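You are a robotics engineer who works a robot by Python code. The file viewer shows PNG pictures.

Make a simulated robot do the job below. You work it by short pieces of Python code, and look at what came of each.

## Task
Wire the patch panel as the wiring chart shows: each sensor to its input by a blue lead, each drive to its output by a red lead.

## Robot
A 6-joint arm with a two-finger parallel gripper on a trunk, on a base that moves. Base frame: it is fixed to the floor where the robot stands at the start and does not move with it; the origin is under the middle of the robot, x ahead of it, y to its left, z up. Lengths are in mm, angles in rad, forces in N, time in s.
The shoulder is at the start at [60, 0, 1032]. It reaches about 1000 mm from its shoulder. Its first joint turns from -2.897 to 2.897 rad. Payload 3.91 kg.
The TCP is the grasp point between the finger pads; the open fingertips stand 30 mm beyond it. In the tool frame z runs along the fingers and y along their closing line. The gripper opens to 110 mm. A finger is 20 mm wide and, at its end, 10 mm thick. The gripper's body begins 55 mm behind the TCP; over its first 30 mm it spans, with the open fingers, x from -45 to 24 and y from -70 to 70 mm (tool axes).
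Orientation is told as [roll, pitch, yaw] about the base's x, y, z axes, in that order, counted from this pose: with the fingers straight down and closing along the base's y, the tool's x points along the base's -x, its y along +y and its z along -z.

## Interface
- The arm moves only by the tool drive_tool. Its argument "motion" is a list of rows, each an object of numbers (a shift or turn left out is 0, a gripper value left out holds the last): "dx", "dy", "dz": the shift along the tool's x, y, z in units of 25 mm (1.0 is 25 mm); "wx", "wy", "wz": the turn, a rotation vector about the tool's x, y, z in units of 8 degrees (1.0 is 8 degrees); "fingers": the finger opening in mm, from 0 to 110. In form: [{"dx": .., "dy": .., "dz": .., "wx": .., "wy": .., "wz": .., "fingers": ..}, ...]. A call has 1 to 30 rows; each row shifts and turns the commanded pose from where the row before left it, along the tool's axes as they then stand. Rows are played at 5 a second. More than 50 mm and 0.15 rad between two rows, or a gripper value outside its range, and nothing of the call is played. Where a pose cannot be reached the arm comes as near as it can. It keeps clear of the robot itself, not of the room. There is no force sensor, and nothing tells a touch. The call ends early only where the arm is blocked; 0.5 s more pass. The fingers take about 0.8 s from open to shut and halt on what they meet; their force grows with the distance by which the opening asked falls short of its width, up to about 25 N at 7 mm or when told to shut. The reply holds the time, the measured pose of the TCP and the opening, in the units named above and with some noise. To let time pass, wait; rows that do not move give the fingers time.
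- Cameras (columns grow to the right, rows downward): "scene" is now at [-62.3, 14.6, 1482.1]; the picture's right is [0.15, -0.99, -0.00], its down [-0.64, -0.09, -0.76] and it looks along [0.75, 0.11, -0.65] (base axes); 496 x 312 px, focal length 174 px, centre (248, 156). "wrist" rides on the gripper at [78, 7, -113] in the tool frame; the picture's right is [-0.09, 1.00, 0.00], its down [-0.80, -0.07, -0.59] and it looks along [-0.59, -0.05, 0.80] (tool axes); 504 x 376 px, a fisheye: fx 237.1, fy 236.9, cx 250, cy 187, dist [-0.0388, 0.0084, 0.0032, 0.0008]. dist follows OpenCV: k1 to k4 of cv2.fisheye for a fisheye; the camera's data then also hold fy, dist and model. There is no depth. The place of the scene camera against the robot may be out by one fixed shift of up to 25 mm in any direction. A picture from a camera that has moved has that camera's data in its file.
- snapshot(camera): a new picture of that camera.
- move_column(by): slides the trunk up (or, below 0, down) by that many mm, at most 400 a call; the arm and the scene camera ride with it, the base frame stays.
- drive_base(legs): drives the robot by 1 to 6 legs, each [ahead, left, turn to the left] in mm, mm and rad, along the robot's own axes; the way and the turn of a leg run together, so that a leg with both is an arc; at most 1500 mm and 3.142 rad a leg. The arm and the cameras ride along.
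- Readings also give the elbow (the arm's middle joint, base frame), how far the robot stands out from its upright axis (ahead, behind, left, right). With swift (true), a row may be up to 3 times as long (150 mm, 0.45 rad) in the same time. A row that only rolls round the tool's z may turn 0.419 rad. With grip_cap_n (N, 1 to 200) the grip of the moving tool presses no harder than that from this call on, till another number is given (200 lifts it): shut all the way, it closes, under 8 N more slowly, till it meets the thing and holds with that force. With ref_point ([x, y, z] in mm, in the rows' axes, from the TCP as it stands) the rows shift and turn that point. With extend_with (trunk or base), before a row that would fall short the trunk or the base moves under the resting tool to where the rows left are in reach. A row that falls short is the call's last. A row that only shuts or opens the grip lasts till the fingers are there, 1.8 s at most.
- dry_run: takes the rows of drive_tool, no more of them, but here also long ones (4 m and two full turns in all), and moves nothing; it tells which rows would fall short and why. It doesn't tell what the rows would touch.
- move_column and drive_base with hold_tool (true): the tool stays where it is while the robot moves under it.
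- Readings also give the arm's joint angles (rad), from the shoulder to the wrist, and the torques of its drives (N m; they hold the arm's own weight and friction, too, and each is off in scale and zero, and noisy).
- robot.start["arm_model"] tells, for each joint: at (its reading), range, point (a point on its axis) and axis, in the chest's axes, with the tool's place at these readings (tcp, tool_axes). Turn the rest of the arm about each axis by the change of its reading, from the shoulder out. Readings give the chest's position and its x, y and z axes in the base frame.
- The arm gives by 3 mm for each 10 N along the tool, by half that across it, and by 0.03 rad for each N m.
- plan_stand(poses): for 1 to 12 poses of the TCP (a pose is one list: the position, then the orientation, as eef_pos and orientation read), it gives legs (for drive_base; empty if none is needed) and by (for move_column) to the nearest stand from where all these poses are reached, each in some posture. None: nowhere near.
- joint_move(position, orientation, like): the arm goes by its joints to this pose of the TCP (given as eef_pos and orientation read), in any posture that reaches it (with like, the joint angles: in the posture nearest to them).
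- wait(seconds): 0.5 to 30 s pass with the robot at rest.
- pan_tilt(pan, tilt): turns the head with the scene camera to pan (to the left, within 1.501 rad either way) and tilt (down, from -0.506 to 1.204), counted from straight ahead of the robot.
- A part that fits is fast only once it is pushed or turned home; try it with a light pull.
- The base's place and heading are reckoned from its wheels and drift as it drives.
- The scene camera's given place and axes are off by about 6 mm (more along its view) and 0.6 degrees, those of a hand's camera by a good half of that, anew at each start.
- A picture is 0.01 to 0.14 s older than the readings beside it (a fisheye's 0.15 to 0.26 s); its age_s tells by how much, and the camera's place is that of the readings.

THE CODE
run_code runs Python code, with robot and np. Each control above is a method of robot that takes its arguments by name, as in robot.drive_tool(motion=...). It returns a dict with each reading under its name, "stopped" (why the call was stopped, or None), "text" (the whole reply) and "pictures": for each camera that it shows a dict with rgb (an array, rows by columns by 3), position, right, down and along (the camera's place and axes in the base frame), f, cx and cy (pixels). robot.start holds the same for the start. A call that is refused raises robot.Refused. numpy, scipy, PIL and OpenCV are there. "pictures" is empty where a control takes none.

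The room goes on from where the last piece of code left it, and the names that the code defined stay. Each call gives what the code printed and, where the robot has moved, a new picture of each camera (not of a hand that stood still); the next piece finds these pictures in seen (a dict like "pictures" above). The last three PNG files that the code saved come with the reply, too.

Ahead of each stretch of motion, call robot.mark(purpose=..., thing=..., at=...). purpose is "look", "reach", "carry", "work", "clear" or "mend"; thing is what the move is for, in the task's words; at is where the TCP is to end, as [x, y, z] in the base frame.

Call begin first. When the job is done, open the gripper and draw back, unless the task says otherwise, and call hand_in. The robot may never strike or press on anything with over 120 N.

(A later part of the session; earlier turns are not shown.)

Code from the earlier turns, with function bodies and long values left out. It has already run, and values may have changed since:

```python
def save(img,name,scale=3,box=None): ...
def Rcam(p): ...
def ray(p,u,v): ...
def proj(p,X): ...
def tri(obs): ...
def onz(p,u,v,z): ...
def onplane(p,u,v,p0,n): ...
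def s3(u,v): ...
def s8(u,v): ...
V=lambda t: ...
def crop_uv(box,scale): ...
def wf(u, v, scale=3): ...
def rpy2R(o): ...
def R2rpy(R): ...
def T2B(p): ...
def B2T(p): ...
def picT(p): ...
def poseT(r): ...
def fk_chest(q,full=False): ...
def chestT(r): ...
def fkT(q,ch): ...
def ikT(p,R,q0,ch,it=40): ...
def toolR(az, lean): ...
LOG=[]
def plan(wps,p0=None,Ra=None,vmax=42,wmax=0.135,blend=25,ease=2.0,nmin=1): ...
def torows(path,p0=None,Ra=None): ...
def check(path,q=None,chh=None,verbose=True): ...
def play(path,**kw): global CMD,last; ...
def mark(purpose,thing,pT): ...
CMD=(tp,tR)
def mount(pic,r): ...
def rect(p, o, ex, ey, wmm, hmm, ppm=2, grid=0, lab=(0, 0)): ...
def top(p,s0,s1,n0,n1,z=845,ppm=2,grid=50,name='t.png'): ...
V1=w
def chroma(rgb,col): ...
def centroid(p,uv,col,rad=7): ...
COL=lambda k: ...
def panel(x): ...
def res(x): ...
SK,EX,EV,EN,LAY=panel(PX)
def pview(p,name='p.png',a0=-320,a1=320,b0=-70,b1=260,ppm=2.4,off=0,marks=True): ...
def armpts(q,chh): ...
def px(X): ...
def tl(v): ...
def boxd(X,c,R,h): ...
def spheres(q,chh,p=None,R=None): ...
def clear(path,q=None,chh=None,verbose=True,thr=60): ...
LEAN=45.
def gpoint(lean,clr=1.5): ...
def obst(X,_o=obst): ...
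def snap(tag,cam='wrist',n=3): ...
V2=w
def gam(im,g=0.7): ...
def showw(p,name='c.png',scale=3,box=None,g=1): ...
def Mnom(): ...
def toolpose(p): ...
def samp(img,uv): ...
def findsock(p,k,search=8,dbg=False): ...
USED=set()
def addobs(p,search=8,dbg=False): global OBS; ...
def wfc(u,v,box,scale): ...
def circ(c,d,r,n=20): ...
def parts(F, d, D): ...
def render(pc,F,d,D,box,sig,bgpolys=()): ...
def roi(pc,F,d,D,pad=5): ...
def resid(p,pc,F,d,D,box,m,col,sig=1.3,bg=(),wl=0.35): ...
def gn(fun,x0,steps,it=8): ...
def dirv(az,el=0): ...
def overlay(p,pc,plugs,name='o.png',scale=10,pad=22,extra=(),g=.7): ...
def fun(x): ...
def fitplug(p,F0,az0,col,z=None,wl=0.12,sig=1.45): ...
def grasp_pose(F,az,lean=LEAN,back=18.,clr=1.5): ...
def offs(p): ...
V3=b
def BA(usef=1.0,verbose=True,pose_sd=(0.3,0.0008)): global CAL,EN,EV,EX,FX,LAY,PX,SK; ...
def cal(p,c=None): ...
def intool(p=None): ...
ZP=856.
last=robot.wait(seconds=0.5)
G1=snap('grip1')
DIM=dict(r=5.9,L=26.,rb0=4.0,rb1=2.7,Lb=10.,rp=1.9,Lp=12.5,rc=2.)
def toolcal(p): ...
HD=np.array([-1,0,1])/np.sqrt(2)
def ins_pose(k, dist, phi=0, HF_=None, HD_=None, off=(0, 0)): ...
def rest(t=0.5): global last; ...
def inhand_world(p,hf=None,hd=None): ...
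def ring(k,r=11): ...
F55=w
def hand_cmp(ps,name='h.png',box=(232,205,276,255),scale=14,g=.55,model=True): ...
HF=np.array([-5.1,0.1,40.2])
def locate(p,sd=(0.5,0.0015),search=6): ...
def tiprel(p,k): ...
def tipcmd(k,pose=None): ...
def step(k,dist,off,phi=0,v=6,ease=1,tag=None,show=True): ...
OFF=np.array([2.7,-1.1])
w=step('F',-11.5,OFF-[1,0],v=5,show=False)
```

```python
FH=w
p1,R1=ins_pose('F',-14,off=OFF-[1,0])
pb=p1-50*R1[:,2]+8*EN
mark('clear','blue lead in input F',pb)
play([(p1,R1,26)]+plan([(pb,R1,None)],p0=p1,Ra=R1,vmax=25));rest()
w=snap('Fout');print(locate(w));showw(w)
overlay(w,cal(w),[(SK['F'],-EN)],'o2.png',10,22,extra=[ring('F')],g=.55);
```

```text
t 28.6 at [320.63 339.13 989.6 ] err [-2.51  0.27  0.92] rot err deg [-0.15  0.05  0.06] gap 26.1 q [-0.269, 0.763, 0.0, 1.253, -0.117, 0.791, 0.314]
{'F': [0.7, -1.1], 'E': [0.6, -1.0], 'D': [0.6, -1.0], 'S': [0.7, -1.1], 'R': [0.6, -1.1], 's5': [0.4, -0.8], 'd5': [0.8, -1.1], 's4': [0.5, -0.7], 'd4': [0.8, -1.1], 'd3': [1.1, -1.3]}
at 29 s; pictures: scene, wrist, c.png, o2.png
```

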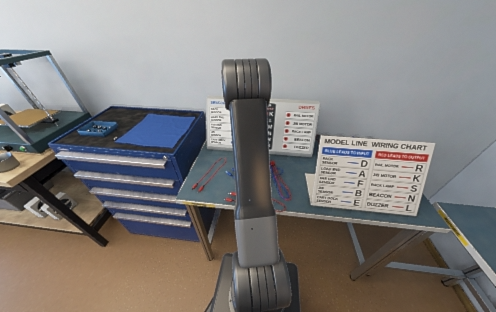

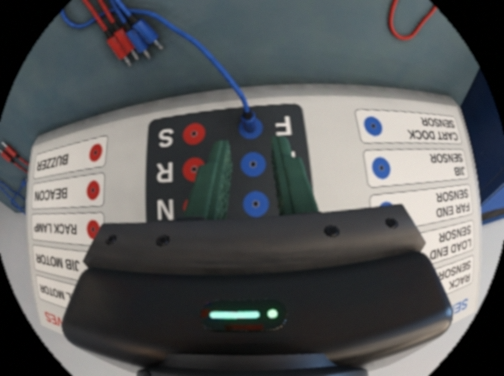

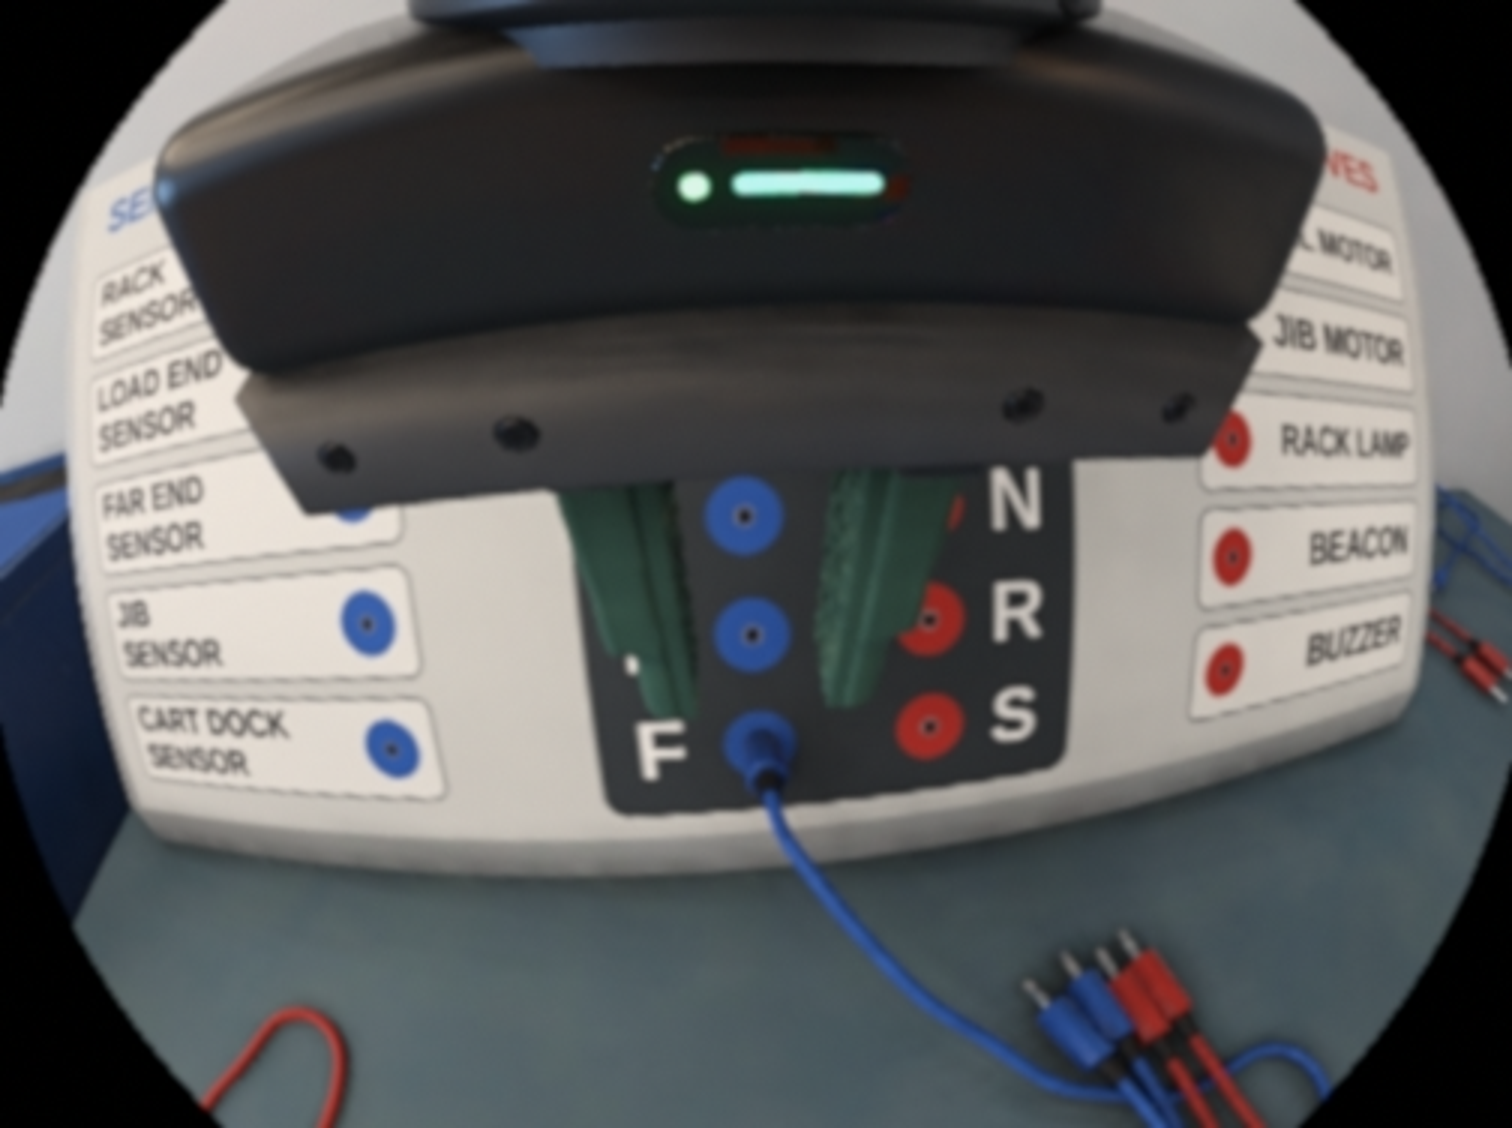

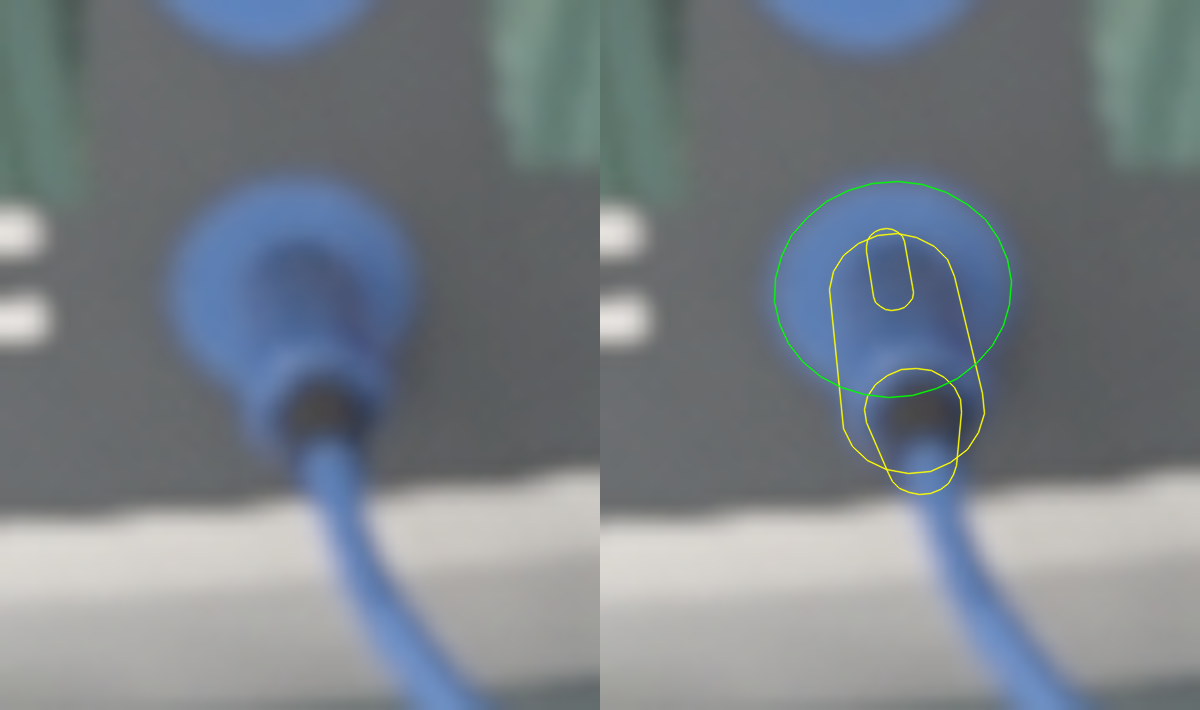

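```python
USED.add('F')
for p in LOG:
    if p['cam']=='wrist' and 'psd' not in p: p['psd']=(0.6,0.0012)
so=BA()
AX=np.array([-1,0,1])/np.sqrt(2);UP=np.array([-1,0,-1])/np.sqrt(2)
def nchroma(img,col):
    return chroma(img,col)/(img.sum(-1)+40)*300
def ringfit(p,col,a,y0=0.,h0=None,hd=None,dbg=False):
    # place of the plug in the hand: a along its axis is given; y sideways and h upward are fitted
    it=intool();hd=AX if hd is None else hd;up=np.cross([0,1.,0],hd)*-1;up=up if up@UP>0 else -up
    x=np.array([y0,HF@up if h0 is None else h0]);Fx=lambda x:a*hd+x[1]*up+np.array([0,x[0],0])
    nc=nchroma(p['frgb'],col)
    for rep in range(3):
        c=proj(it,Fx(x)-DIM['L']*hd);box=(int(c[0])-16,int(c[1])-16,int(c[0])+17,int(c[1])+17)
        yy,xx=np.mgrid[box[1]:box[3],box[0]:box[2]];m=np.hypot(xx-c[0],yy-c[1])<7.6
        Y=nc[box[1]:box[3],box[0]:box[2]][m]
        def fun(x):
            L=render(it,Fx(x),hd,dict(DIM,r=8,rb0=3.7),box,1.4);A=np.c_[np.ones(m.sum()),L[2][m],L[3][m]]
            return A@np.linalg.lstsq(A,Y,rcond=None)[0]-Y
        x,e=gn(fun,x,np.array([.25,.25]),5)
    return Fx(x),x,e
print(HF@AX,HF@UP)
for p in LOG:
    if p['cam']=='wrist' and p.get('gap',99)<11: print(p['tag'],ringfit(p,'b',29.3)[1:])
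HF=ringfit(F55,'b',29.3)[0];print(HF)
for p in LOG:
    if p['cam']=='wrist' and p.get('gap',99)<11: print(p['tag'],tiprel(p,'F')[0],tipcmd('F',p['cmd']))
for p in (V1,V2,V3):
    print([np.r_[f[0][:2],f[1],f[2]] for F0,a0 in(([192,184],146),([215,215],143)) for f in [fitplug(p,F0,a0,'b')]])
```

```text
rms 0.46 n 13
panel [348.54 380.12 903.86] [-0.04 25.01 -0.02] [ 27.12  35.15 150.14   2.68  43.28  -0.14] sd [0.29 0.4  0.78]
cal [0.35 1.78 5.8 ] [-0.39 -0.15  0.15] sd [0.42 0.69 0.68] [0.07 0.14 0.08]
fing [ 1.28 -0.05  9.38] [0.28 1.23 0.2 ]
pose res [('F-12', [0.2, -0.0, 0.1]), ('F-17', [0.3, -0.5, 0.6]), ('F-20', [-0.9, -0.3, 0.3]), ('F-11', [-0.1, -0.1, 0.0]), ('Fout', [0.1, 0.6, -0.5])]
32.0319371877506 -24.81944801964782
grip1 (array([ -0.12, -23.77]), np.float64(7.863403032354147))
F55 (array([ -0.66, -24.78]), np.float64(15.211711788887007))
F8 (array([ -0.59, -24.76]), np.float64(14.677940297276198))
F2 (array([ -0.52, -24.52]), np.float64(11.445493678608319))
F-12 (array([ -0.39, -24.35]), np.float64(11.350909120455341))
F-17 (array([ -0.5, -24.6]), np.float64(12.136181816825935))
F-20 (array([ -0.21, -24.49]), np.float64(11.5885554358111))
F-11 (array([ -0.49, -24.44]), np.float64(11.393985726060768))
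[-3.2  -0.66 38.24]
grip1 [ 13.55 -99.96 100.58] [  15.16 -100.34   98.8 ]
F55 [ 0.14  1.09 57.5 ] [ 0.62 -0.48 57.3 ]
F8 [-1.19 -0.34 10.74] [ 1.08 -1.02 10.13]
F2 [0.11 0.13 4.16] [ 3.1  -0.69  4.13]
F-12 [ 1.09 -0.29 -6.77] [ 3.47 -0.74 -9.87]
F-17 [  1.05  -0.35 -11.99] [  2.97  -0.74 -14.87]
F-20 [  1.    -0.4  -12.77] [  2.97  -0.74 -17.87]
F-11 [  1.02  -0.3  -12.79] [ 2.47 -0.74 -9.37]
[array([186.74, 197.92, 143.97,  10.31]), array([205.7 , 231.64, 139.99,   4.29])]
[array([199.08, 179.66, 152.93,   6.86]), array([221.45, 209.68, 148.9 ,   5.37])]
[array([202.75, 181.76, 146.97,   8.53]), array([200.8 , 222.  ,  91.84,   6.36])]
at 29 s; pictures: none, as the robot has not moved
```

```python
def go(wps,force=False,thr=8,**kw):
    path=plan(wps,**kw);qs,wst,b=clear(path,verbose=False)
    bad={k:v for k,v in b.items() if v[0]<thr}
    print('rows',len(path),'ik',round(wst,4),'maxdq',np.abs(np.diff(qs,axis=0)).max().round(2) if len(qs)>1 else 0,{k:v for k,v in b.items() if v[0]<45})
    if (bad or wst>2e-3) and not force: raise RuntimeError('path not clear')
    return play(path)
BACK=20.5
def pregrasp(F,az,thing,via=(),h=28,gap=28,lean=LEAN):
    gp,gR=grasp_pose(np.r_[F[:2],ZP],az,lean=lean,back=BACK,clr=1.2);mark('reach',thing,gp)
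    go(list(via)+[(gp+[0,0,h],gR,gap)]);rest()
    w=snap('pre');w['psd']=(0.6,0.0012);locate(w);return w
w=pregrasp([197,182],147,'second blue lead, first plug')
showw(w)
F,az,e=fitplug(w,[197,182],147,'b');print(F,az,e)
overlay(w,cal(w),[(F,dirv(az))],'o2.png',8,25);
```

```text
rows 10 ik 0.0001 maxdq 0.38 {}
t 32.1 at [225.45 162.11 910.2 ] err [-0.61 -1.02  2.72] rot err deg [-0.11 -0.16 -0.23] gap 27.7 q [-0.192, 0.674, 0.0, 1.735, 1.347, 0.559, -1.96]
[204.34 184.23 856.  ] 146.33825486055713 7.205054789891444
at 33 s; pictures: scene, wrist, c.png, o2.png
```

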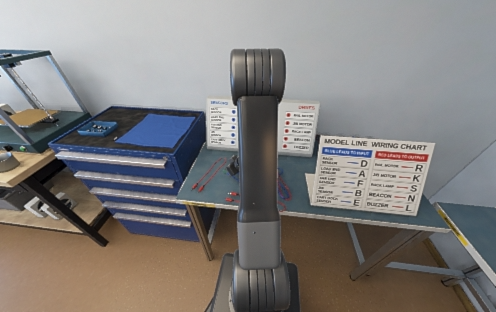

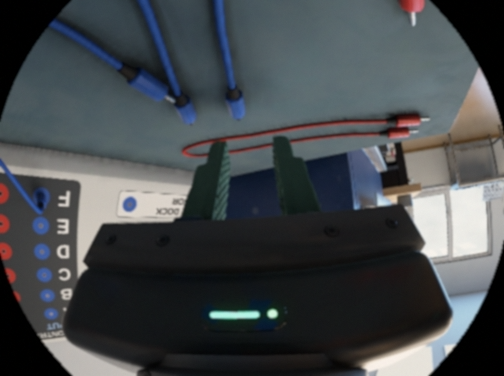

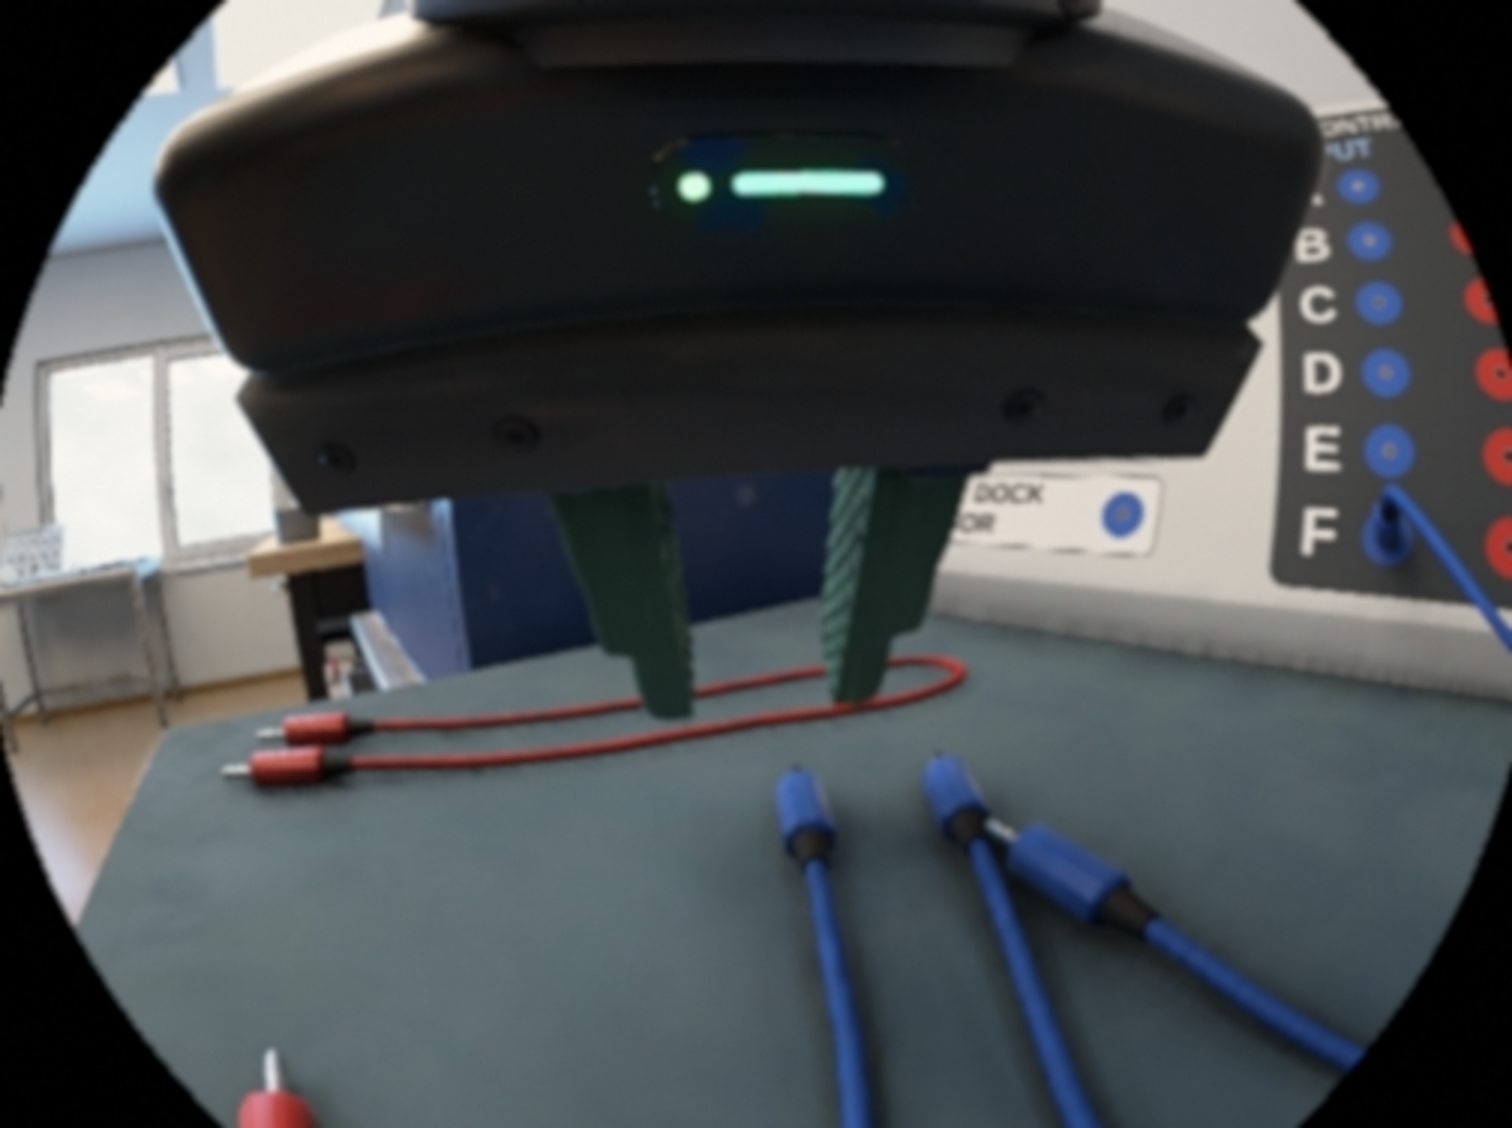

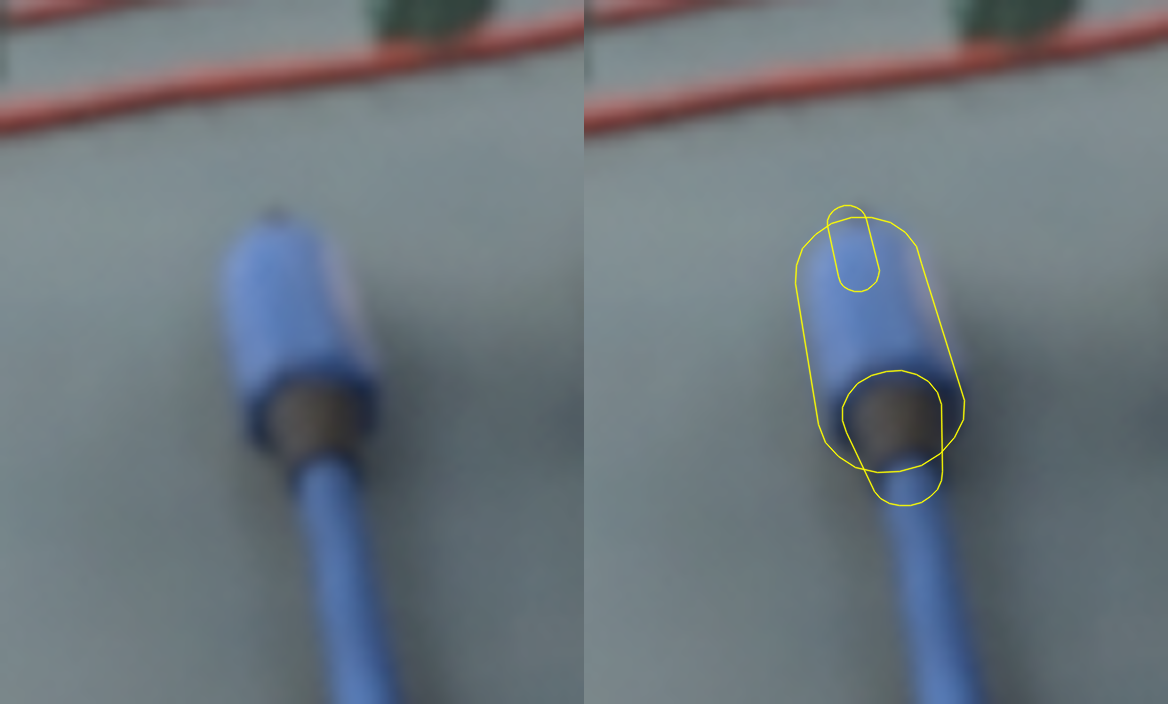

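```python
def grasp(w,F,az,col,lean=LEAN,back=None,clr=1.2,via=()):
    global HF,HD,GP
    t,R=toolcal(w);err=t-w['cmd'][0]
    gp,gR=grasp_pose(F,az,lean=lean,back=back or BACK,clr=clr)
    path=plan(list(via)+[(gp-err,gR,None)],vmax=14,ease=1.5)+[(gp-err,gR,0)]
    play(path);rest()
    g=snap('grip');g['psd']=(0.6,0.0012);locate(g);t,R=toolcal(g)
    l=np.radians(lean);HD=np.array([-np.cos(l),0,np.sin(l)])
    hf=R.T@(F-t);a=hf@HD-1.0
    HF=hf;HF,x,e=ringfit(g,col,a,hd=HD);HF[1]=-0.3
    print('gap',last['finger_gap'],'tool-target',t-gp,'a',round(a,1),'from table',hf,'ring',x,round(e,1),'HF',HF)
    GP=g;return g
def intool_ring(p,hf,hd): pass
g=grasp(w,F,az,'b');hand_cmp([G1,g],scale=10)
```

```text
t 34.5 at [235.85 165.26 878.  ] err [ 0.86 -0.25  1.24] rot err deg [ 0.11  0.17 -0.08] gap 10.1 q [-0.143, 0.754, 0.0, 1.738, 1.468, 0.571, -2.133]
gap 10.1 tool-target [ 3.09 -0.6  -0.64] a 36.5 from table [-10.25   1.21  42.74] ring [ -0.03 -22.38] 7.0 HF [-9.96 -0.3  41.61]
at 35 s; pictures: scene, wrist, h.png
```

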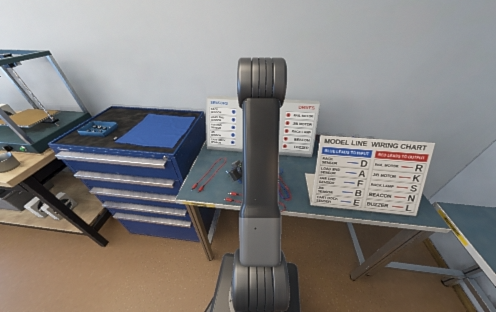

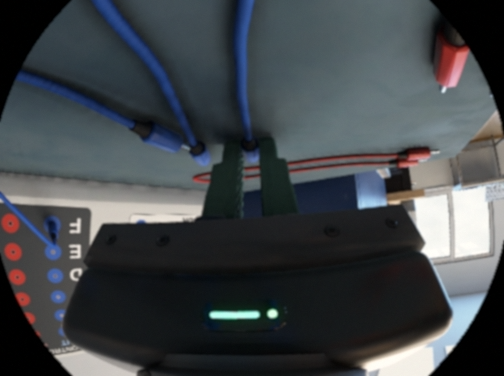

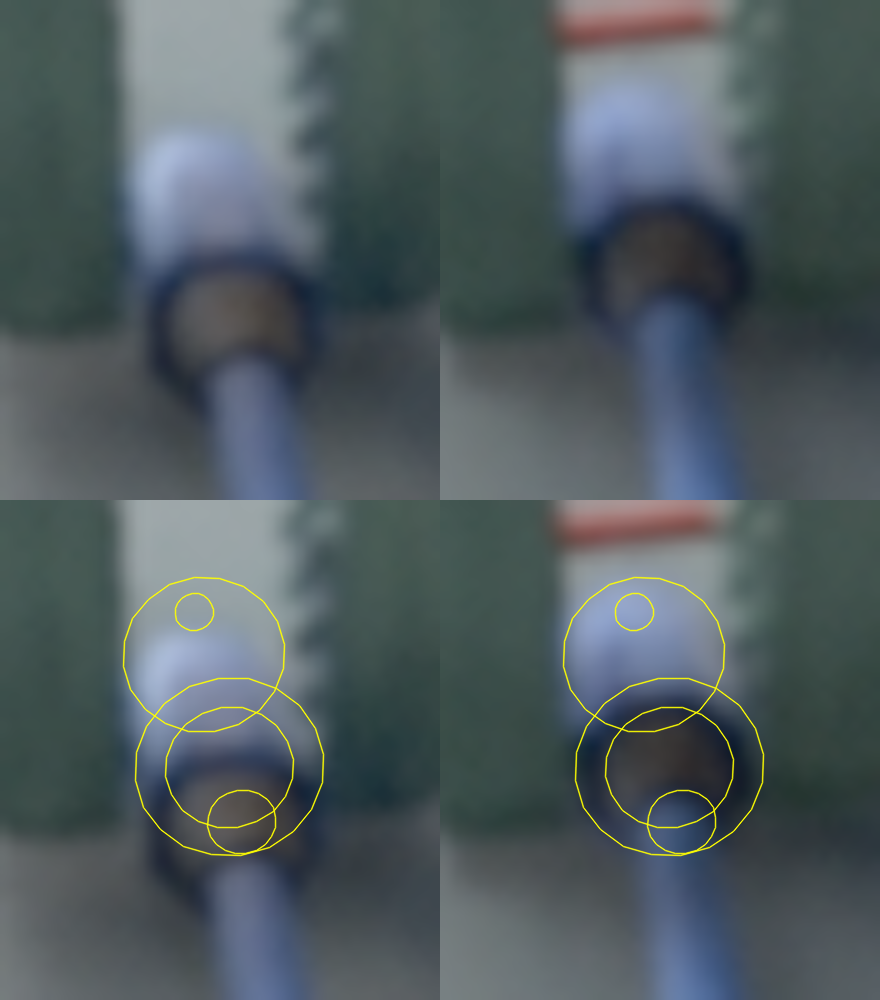

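```python
def carry(k,col,thing,phi=0,via=(),lift=30,d0=50,d1=12,off=(1.5,0),**kw):
    global PHI
    PHI=phi
    mark('carry',thing,ins_pose(k,-12.5,phi)[0])
    wps=([(CMD[0]+[0,0,lift],CMD[1],None,25)] if lift else [])+list(via)+[ins_pose(k,d0,phi,off=off)+(None,36),ins_pose(k,d1,phi,off=off)+(None,18)]
    go(wps,**kw);rest()
    return look(k,col,refit=True)
def look(k,col,refit=False,show=True):
    global HF
    w=snap(k);w['psd']=(0.6,0.0012);o=locate(w)
    if refit:
        hf,x,e=ringfit(w,col,HF@HD,hd=HD);print('ring',x,round(e,1),'was',HF);up=np.cross(HD,[0,1.,0]);up=up if up@UP>0 else -up
        HF=hf+0.2*up;HF[1]=-0.3
    v,ang=tiprel(w,k);w['vis']=v;w['err']=v-tipcmd(k)
    print(k,list(o),'vis',v,ang,'cmd',tipcmd(k),'tq',last['joint torques'])
    if show: overlay(w,cal(w),[inhand_world(w)],'o2.png',8,28,extra=[ring(k),ring(k,2)])
    return w
w=carry('s5','b','blue lead to CART DOCK SENSOR')
```

```text
rows 14 ik 0.0001 maxdq 0.47 {'table': (33, 'cam', 0)}
t 38.2 at [198.49 333.46 951.7 ] err [-1.07 -2.08 -0.59] rot err deg [0.01 0.23 0.15] gap 10.0 q [-0.464, 0.86, 0.0, 1.21, -0.209, 0.761, 0.571]
ring [ -0.12 -23.23] 15.0 was [-9.96 -0.3  41.61]
s5 ['E', 'S', 'R', 'd5', 'd4', 'd3', 'd2', 'd1'] vis [ 0.28 -0.94 12.96] [-0.31  0.05] cmd [ 1.5  -0.65 12.  ] tq [0.36, -24.97, 0.33, -8.45, -1.07, -0.32, -0.05]
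at 39 s; pictures: scene, wrist, o2.png
```

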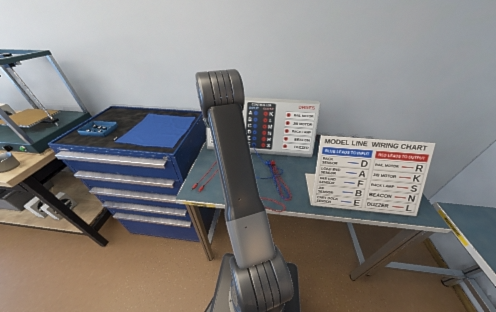

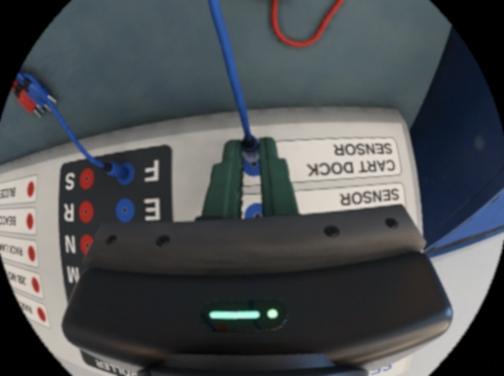

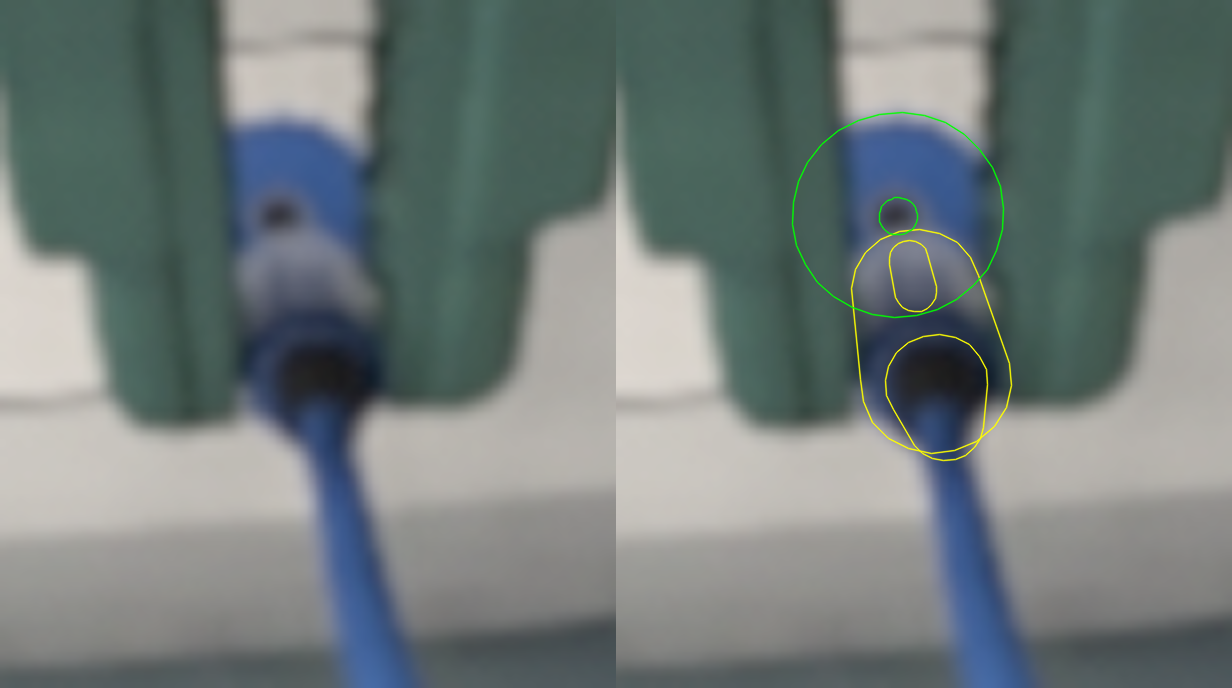

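```python
def force_along(r0,r1):
    # rough push on the tool along the panel normal, from the change of the wrist and elbow torques
    q=r1['joint angles'];P_,Rt,pts,axs=fkT(q,chestT(r1));tip=P_+Rt@HF
    lev=np.array([np.cross(axs[i],tip-pts[i])@EN/1000 for i in range(7)]);dt=np.array(r1['joint torques'])-np.array(r0['joint torques'])
    wgt=np.array([1/.6,1/1.,0,1/.5,1/.1,1/.1,1/.1])**2
    return float(-(wgt*lev*dt).sum()/(wgt*lev*lev).sum())
def insert(k,col,thing,w,bias=(0,0),press=5.0,pull=3.0):
    global OFF,DZ,last
    r0=last;OFF=-w['err'][:2]+np.array(bias);DZ=-w['err'][2]
    mark('work','press home: '+thing,ins_pose(k,-12.5,PHI)[0])
    P_=lambda d:ins_pose(k,d+DZ,PHI,off=OFF)
    if not play(plan([P_(-6)],vmax=6,ease=1)): return None
    f=force_along(r0,last);m=tipcmd(k,poseT(last));print(' half way: force',round(f,1),'meas',m)
    if f>7 or m[2]>-2.5: print('NOT IN');return None
    play(plan([P_(-12.8-press)],vmax=4,ease=1));f=force_along(r0,last);print(' pressed: force',round(f,1),'meas',tipcmd(k,poseT(last)))
    mark('work','light pull: '+thing,ins_pose(k,-12.5,PHI)[0])
    play(plan([P_(-12.8+pull)],vmax=5,ease=1));rest()
    f=force_along(r0,last);w2=look(k,col);print(' pulled: force',round(f,1),'depth',round(w2['vis'][2],1))
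    w2['force']=f;return w2
w2=insert('s5','b','blue lead in CART DOCK SENSOR',w,bias=(0,-.3))
```

```text
t 40.0 at [196.63 350.92 945.9 ] err [-2.66 -2.07  1.05] rot err deg [-0.45  0.13  0.17] gap 10.0 q [-0.454, 0.902, 0.0, 1.147, -0.197, 0.789, 0.548]
 half way: force 6.4 meas [-1.64 -0.32 -4.45]
t 41.1 at [197.78 359.62 941.2 ] err [-1.52 -4.06  1.34] rot err deg [-0.62 -0.25 -0.14] gap 10.0 q [-0.449, 0.929, 0.0, 1.105, -0.195, 0.81, 0.543]
 pressed: force 12.3 meas [ -0.04  -1.04 -14.26]
t 41.9 at [197.85 359.09 940.9 ] err [-1.44  2.65 -2.35] rot err deg [-0.05 -0.03  0.11] gap 10.0 q [-0.452, 0.916, 0.0, 1.129, -0.206, 0.785, 0.553]
s5 ['E', 'S', 'R', 'N', 'd5', 'd4', 'd3', 'd2'] vis [  0.42  -0.72 -14.36] [0.03 0.18] cmd [  1.22  -0.01 -10.76] tq [-1.57, -29.23, 0.56, -7.26, -0.76, 0.44, -0.03]
 pulled: force -5.8 depth -14.4
at 42 s; pictures: scene, wrist, o2.png
```

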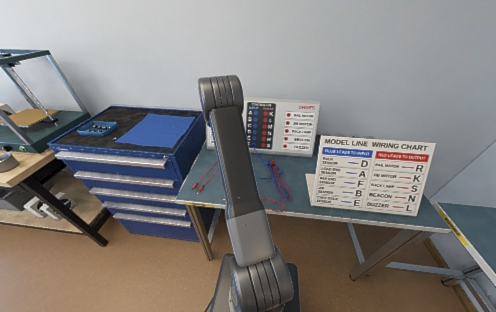

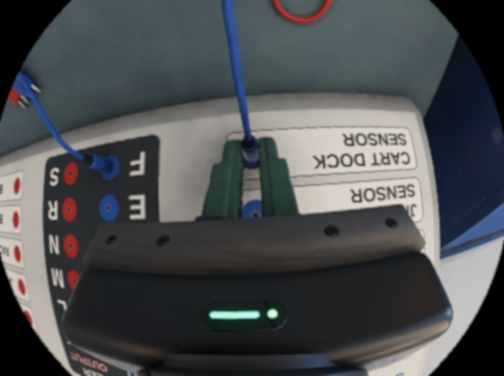

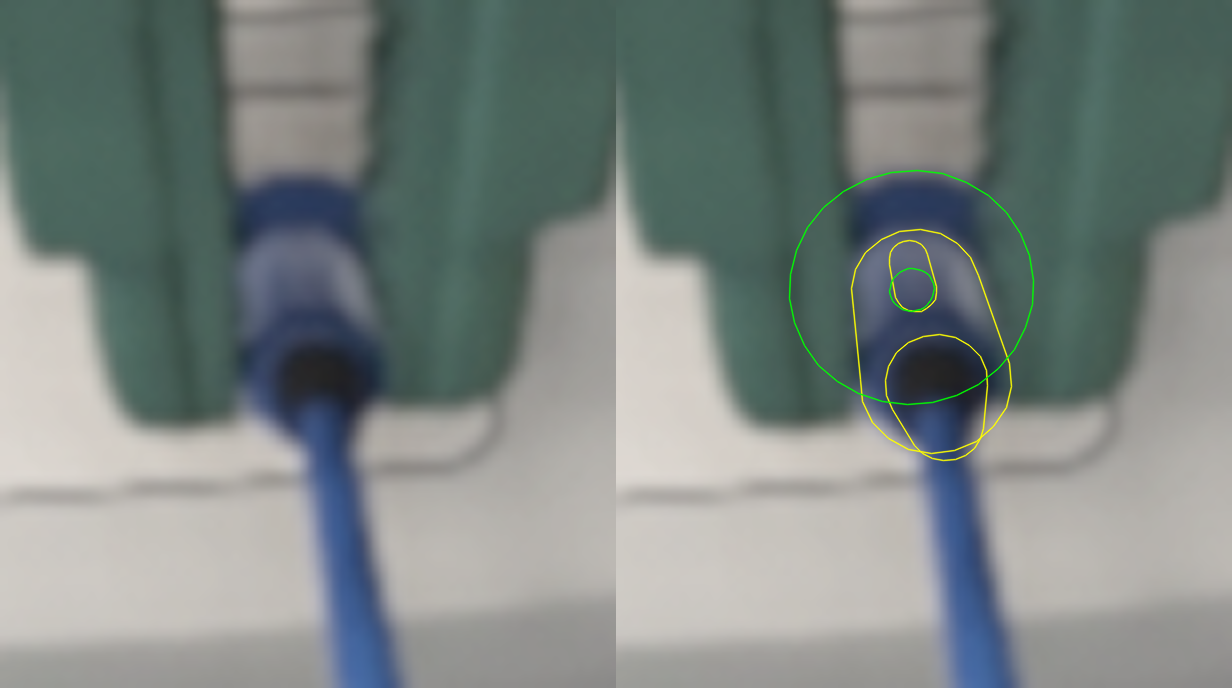

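```python
def release(k,thing,w2,then=(),gap=26,up=45,out=10):
    USED.add(k)
    p1,R1=ins_pose(k,w2['vis'][2]+DZ,PHI,off=OFF)
    pb=p1-up*R1[:,2]+out*EN
    mark('clear',thing,then[-1][0] if then else pb)
    path=[(p1,R1,gap)]+plan([(pb,R1,None,28)]+list(then),p0=p1,Ra=R1)
    qs,wst,b=clear(path,verbose=False);print('rows',len(path),'ik',round(wst,4),{k:v for k,v in b.items() if v[0]<45})
    if any(v[0]<8 for v in b.values()) or wst>2e-3: raise RuntimeError('path not clear')
    play(path);rest();w=snap('view');w['psd']=(0.6,0.0012);locate(w);return w
w=release('s5','blue lead in CART DOCK SENSOR',w2,[(np.array([255,190,1000.]),toolR(115,18),28)])
showw(w,g=.8);top(w,50,550,30,400,z=854,ppm=3);
```

```text
rows 9 ik 0.0002 {'panel': (41, 'body', 0)}
t 44.8 at [ 254.37  187.52 1002.5 ] err [-0.63 -2.48  2.5 ] rot err deg [ 0.01 -0.05 -0.33] gap 28.1 q [-0.433, 0.501, 0.0, 1.639, 0.009, 0.686, -0.026]
at 45 s; pictures: scene, wrist, c.png, t.png
```

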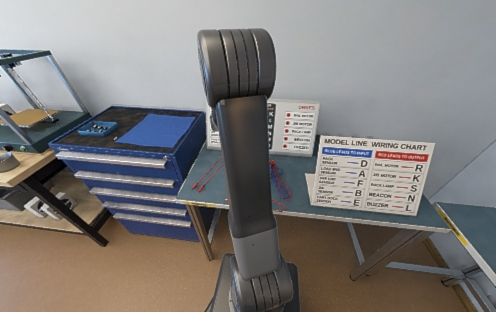

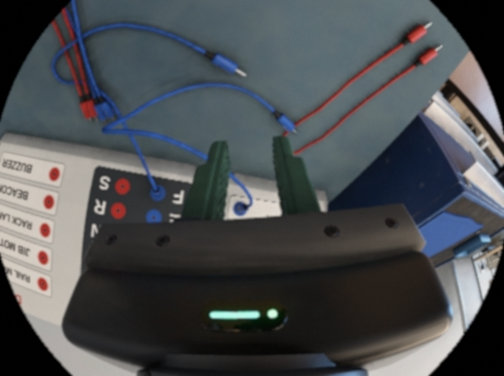

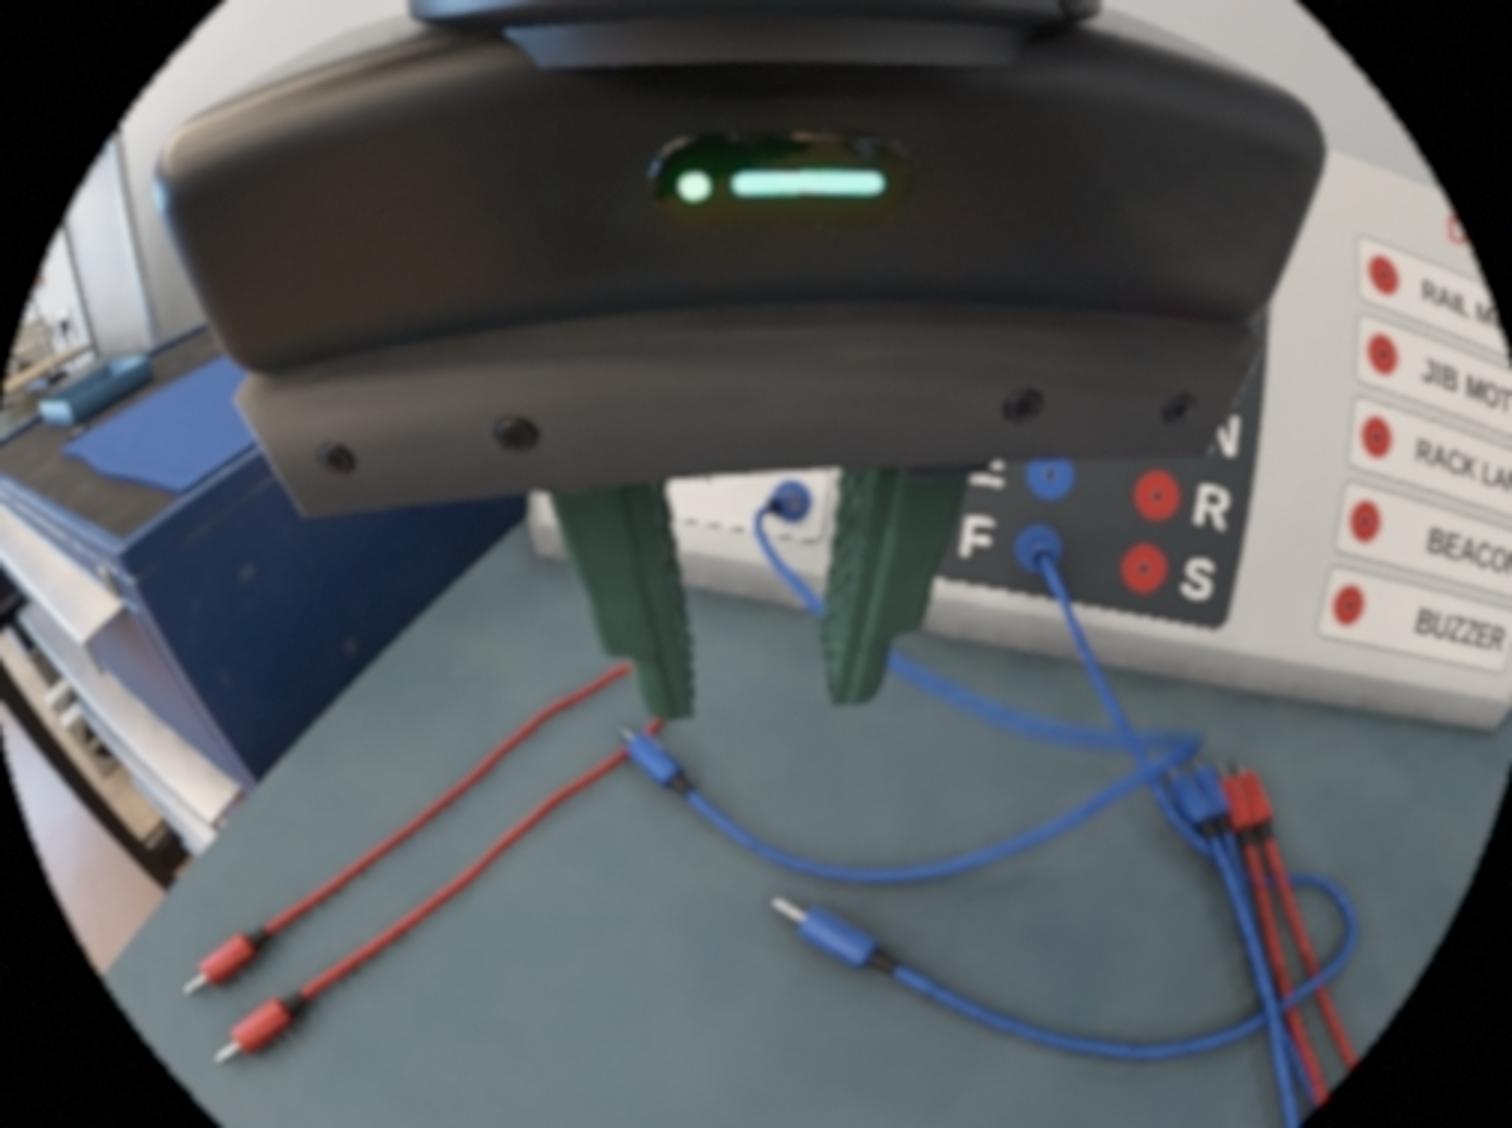

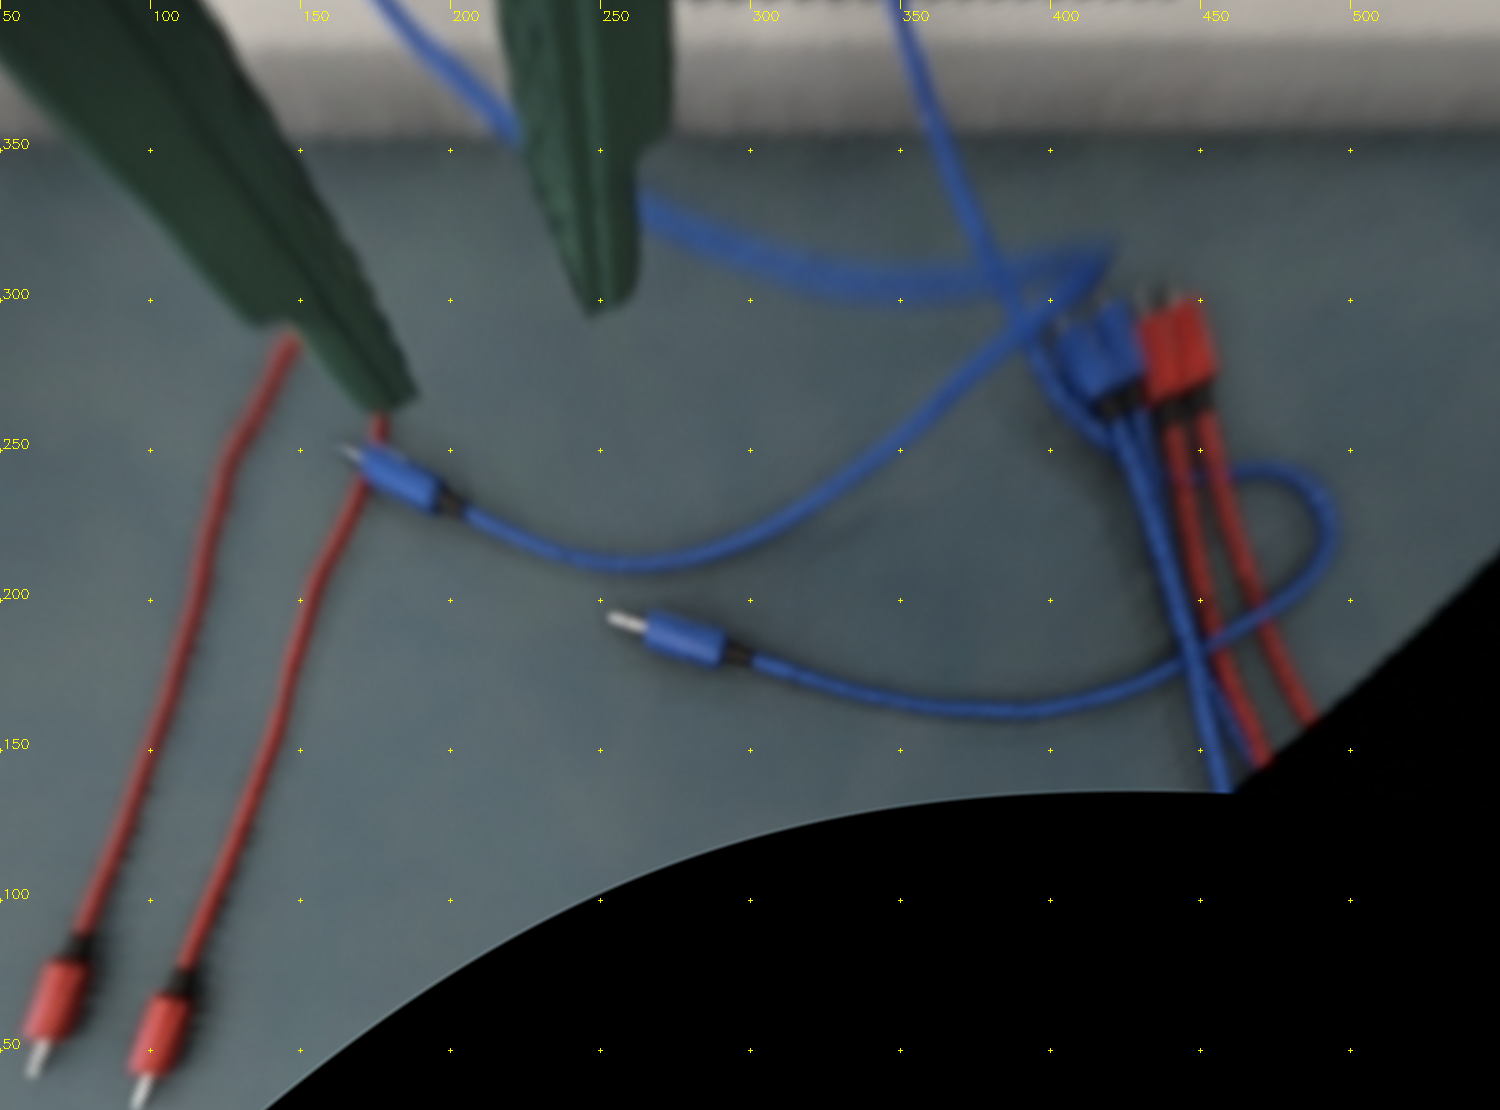

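```python
w=snap('view');w['psd']=(0.6,0.0012);locate(w);showw(w,g=.8)
sc=snap('x','scene',n=4);save(sc['rgb'],'a.png',9,(180,90,330,220))
F,az,e=fitplug(w,[172,247],155,'b');print(F,az,e)
overlay(w,cal(w),[(F,dirv(az)),(SK['s5'],-EN)],'o2.png',7,14);
```

```text
[171.99 252.45 856.  ] 152.31773845679106 10.024554885400903
at 46 s; pictures: c.png, a.png, o2.png
```

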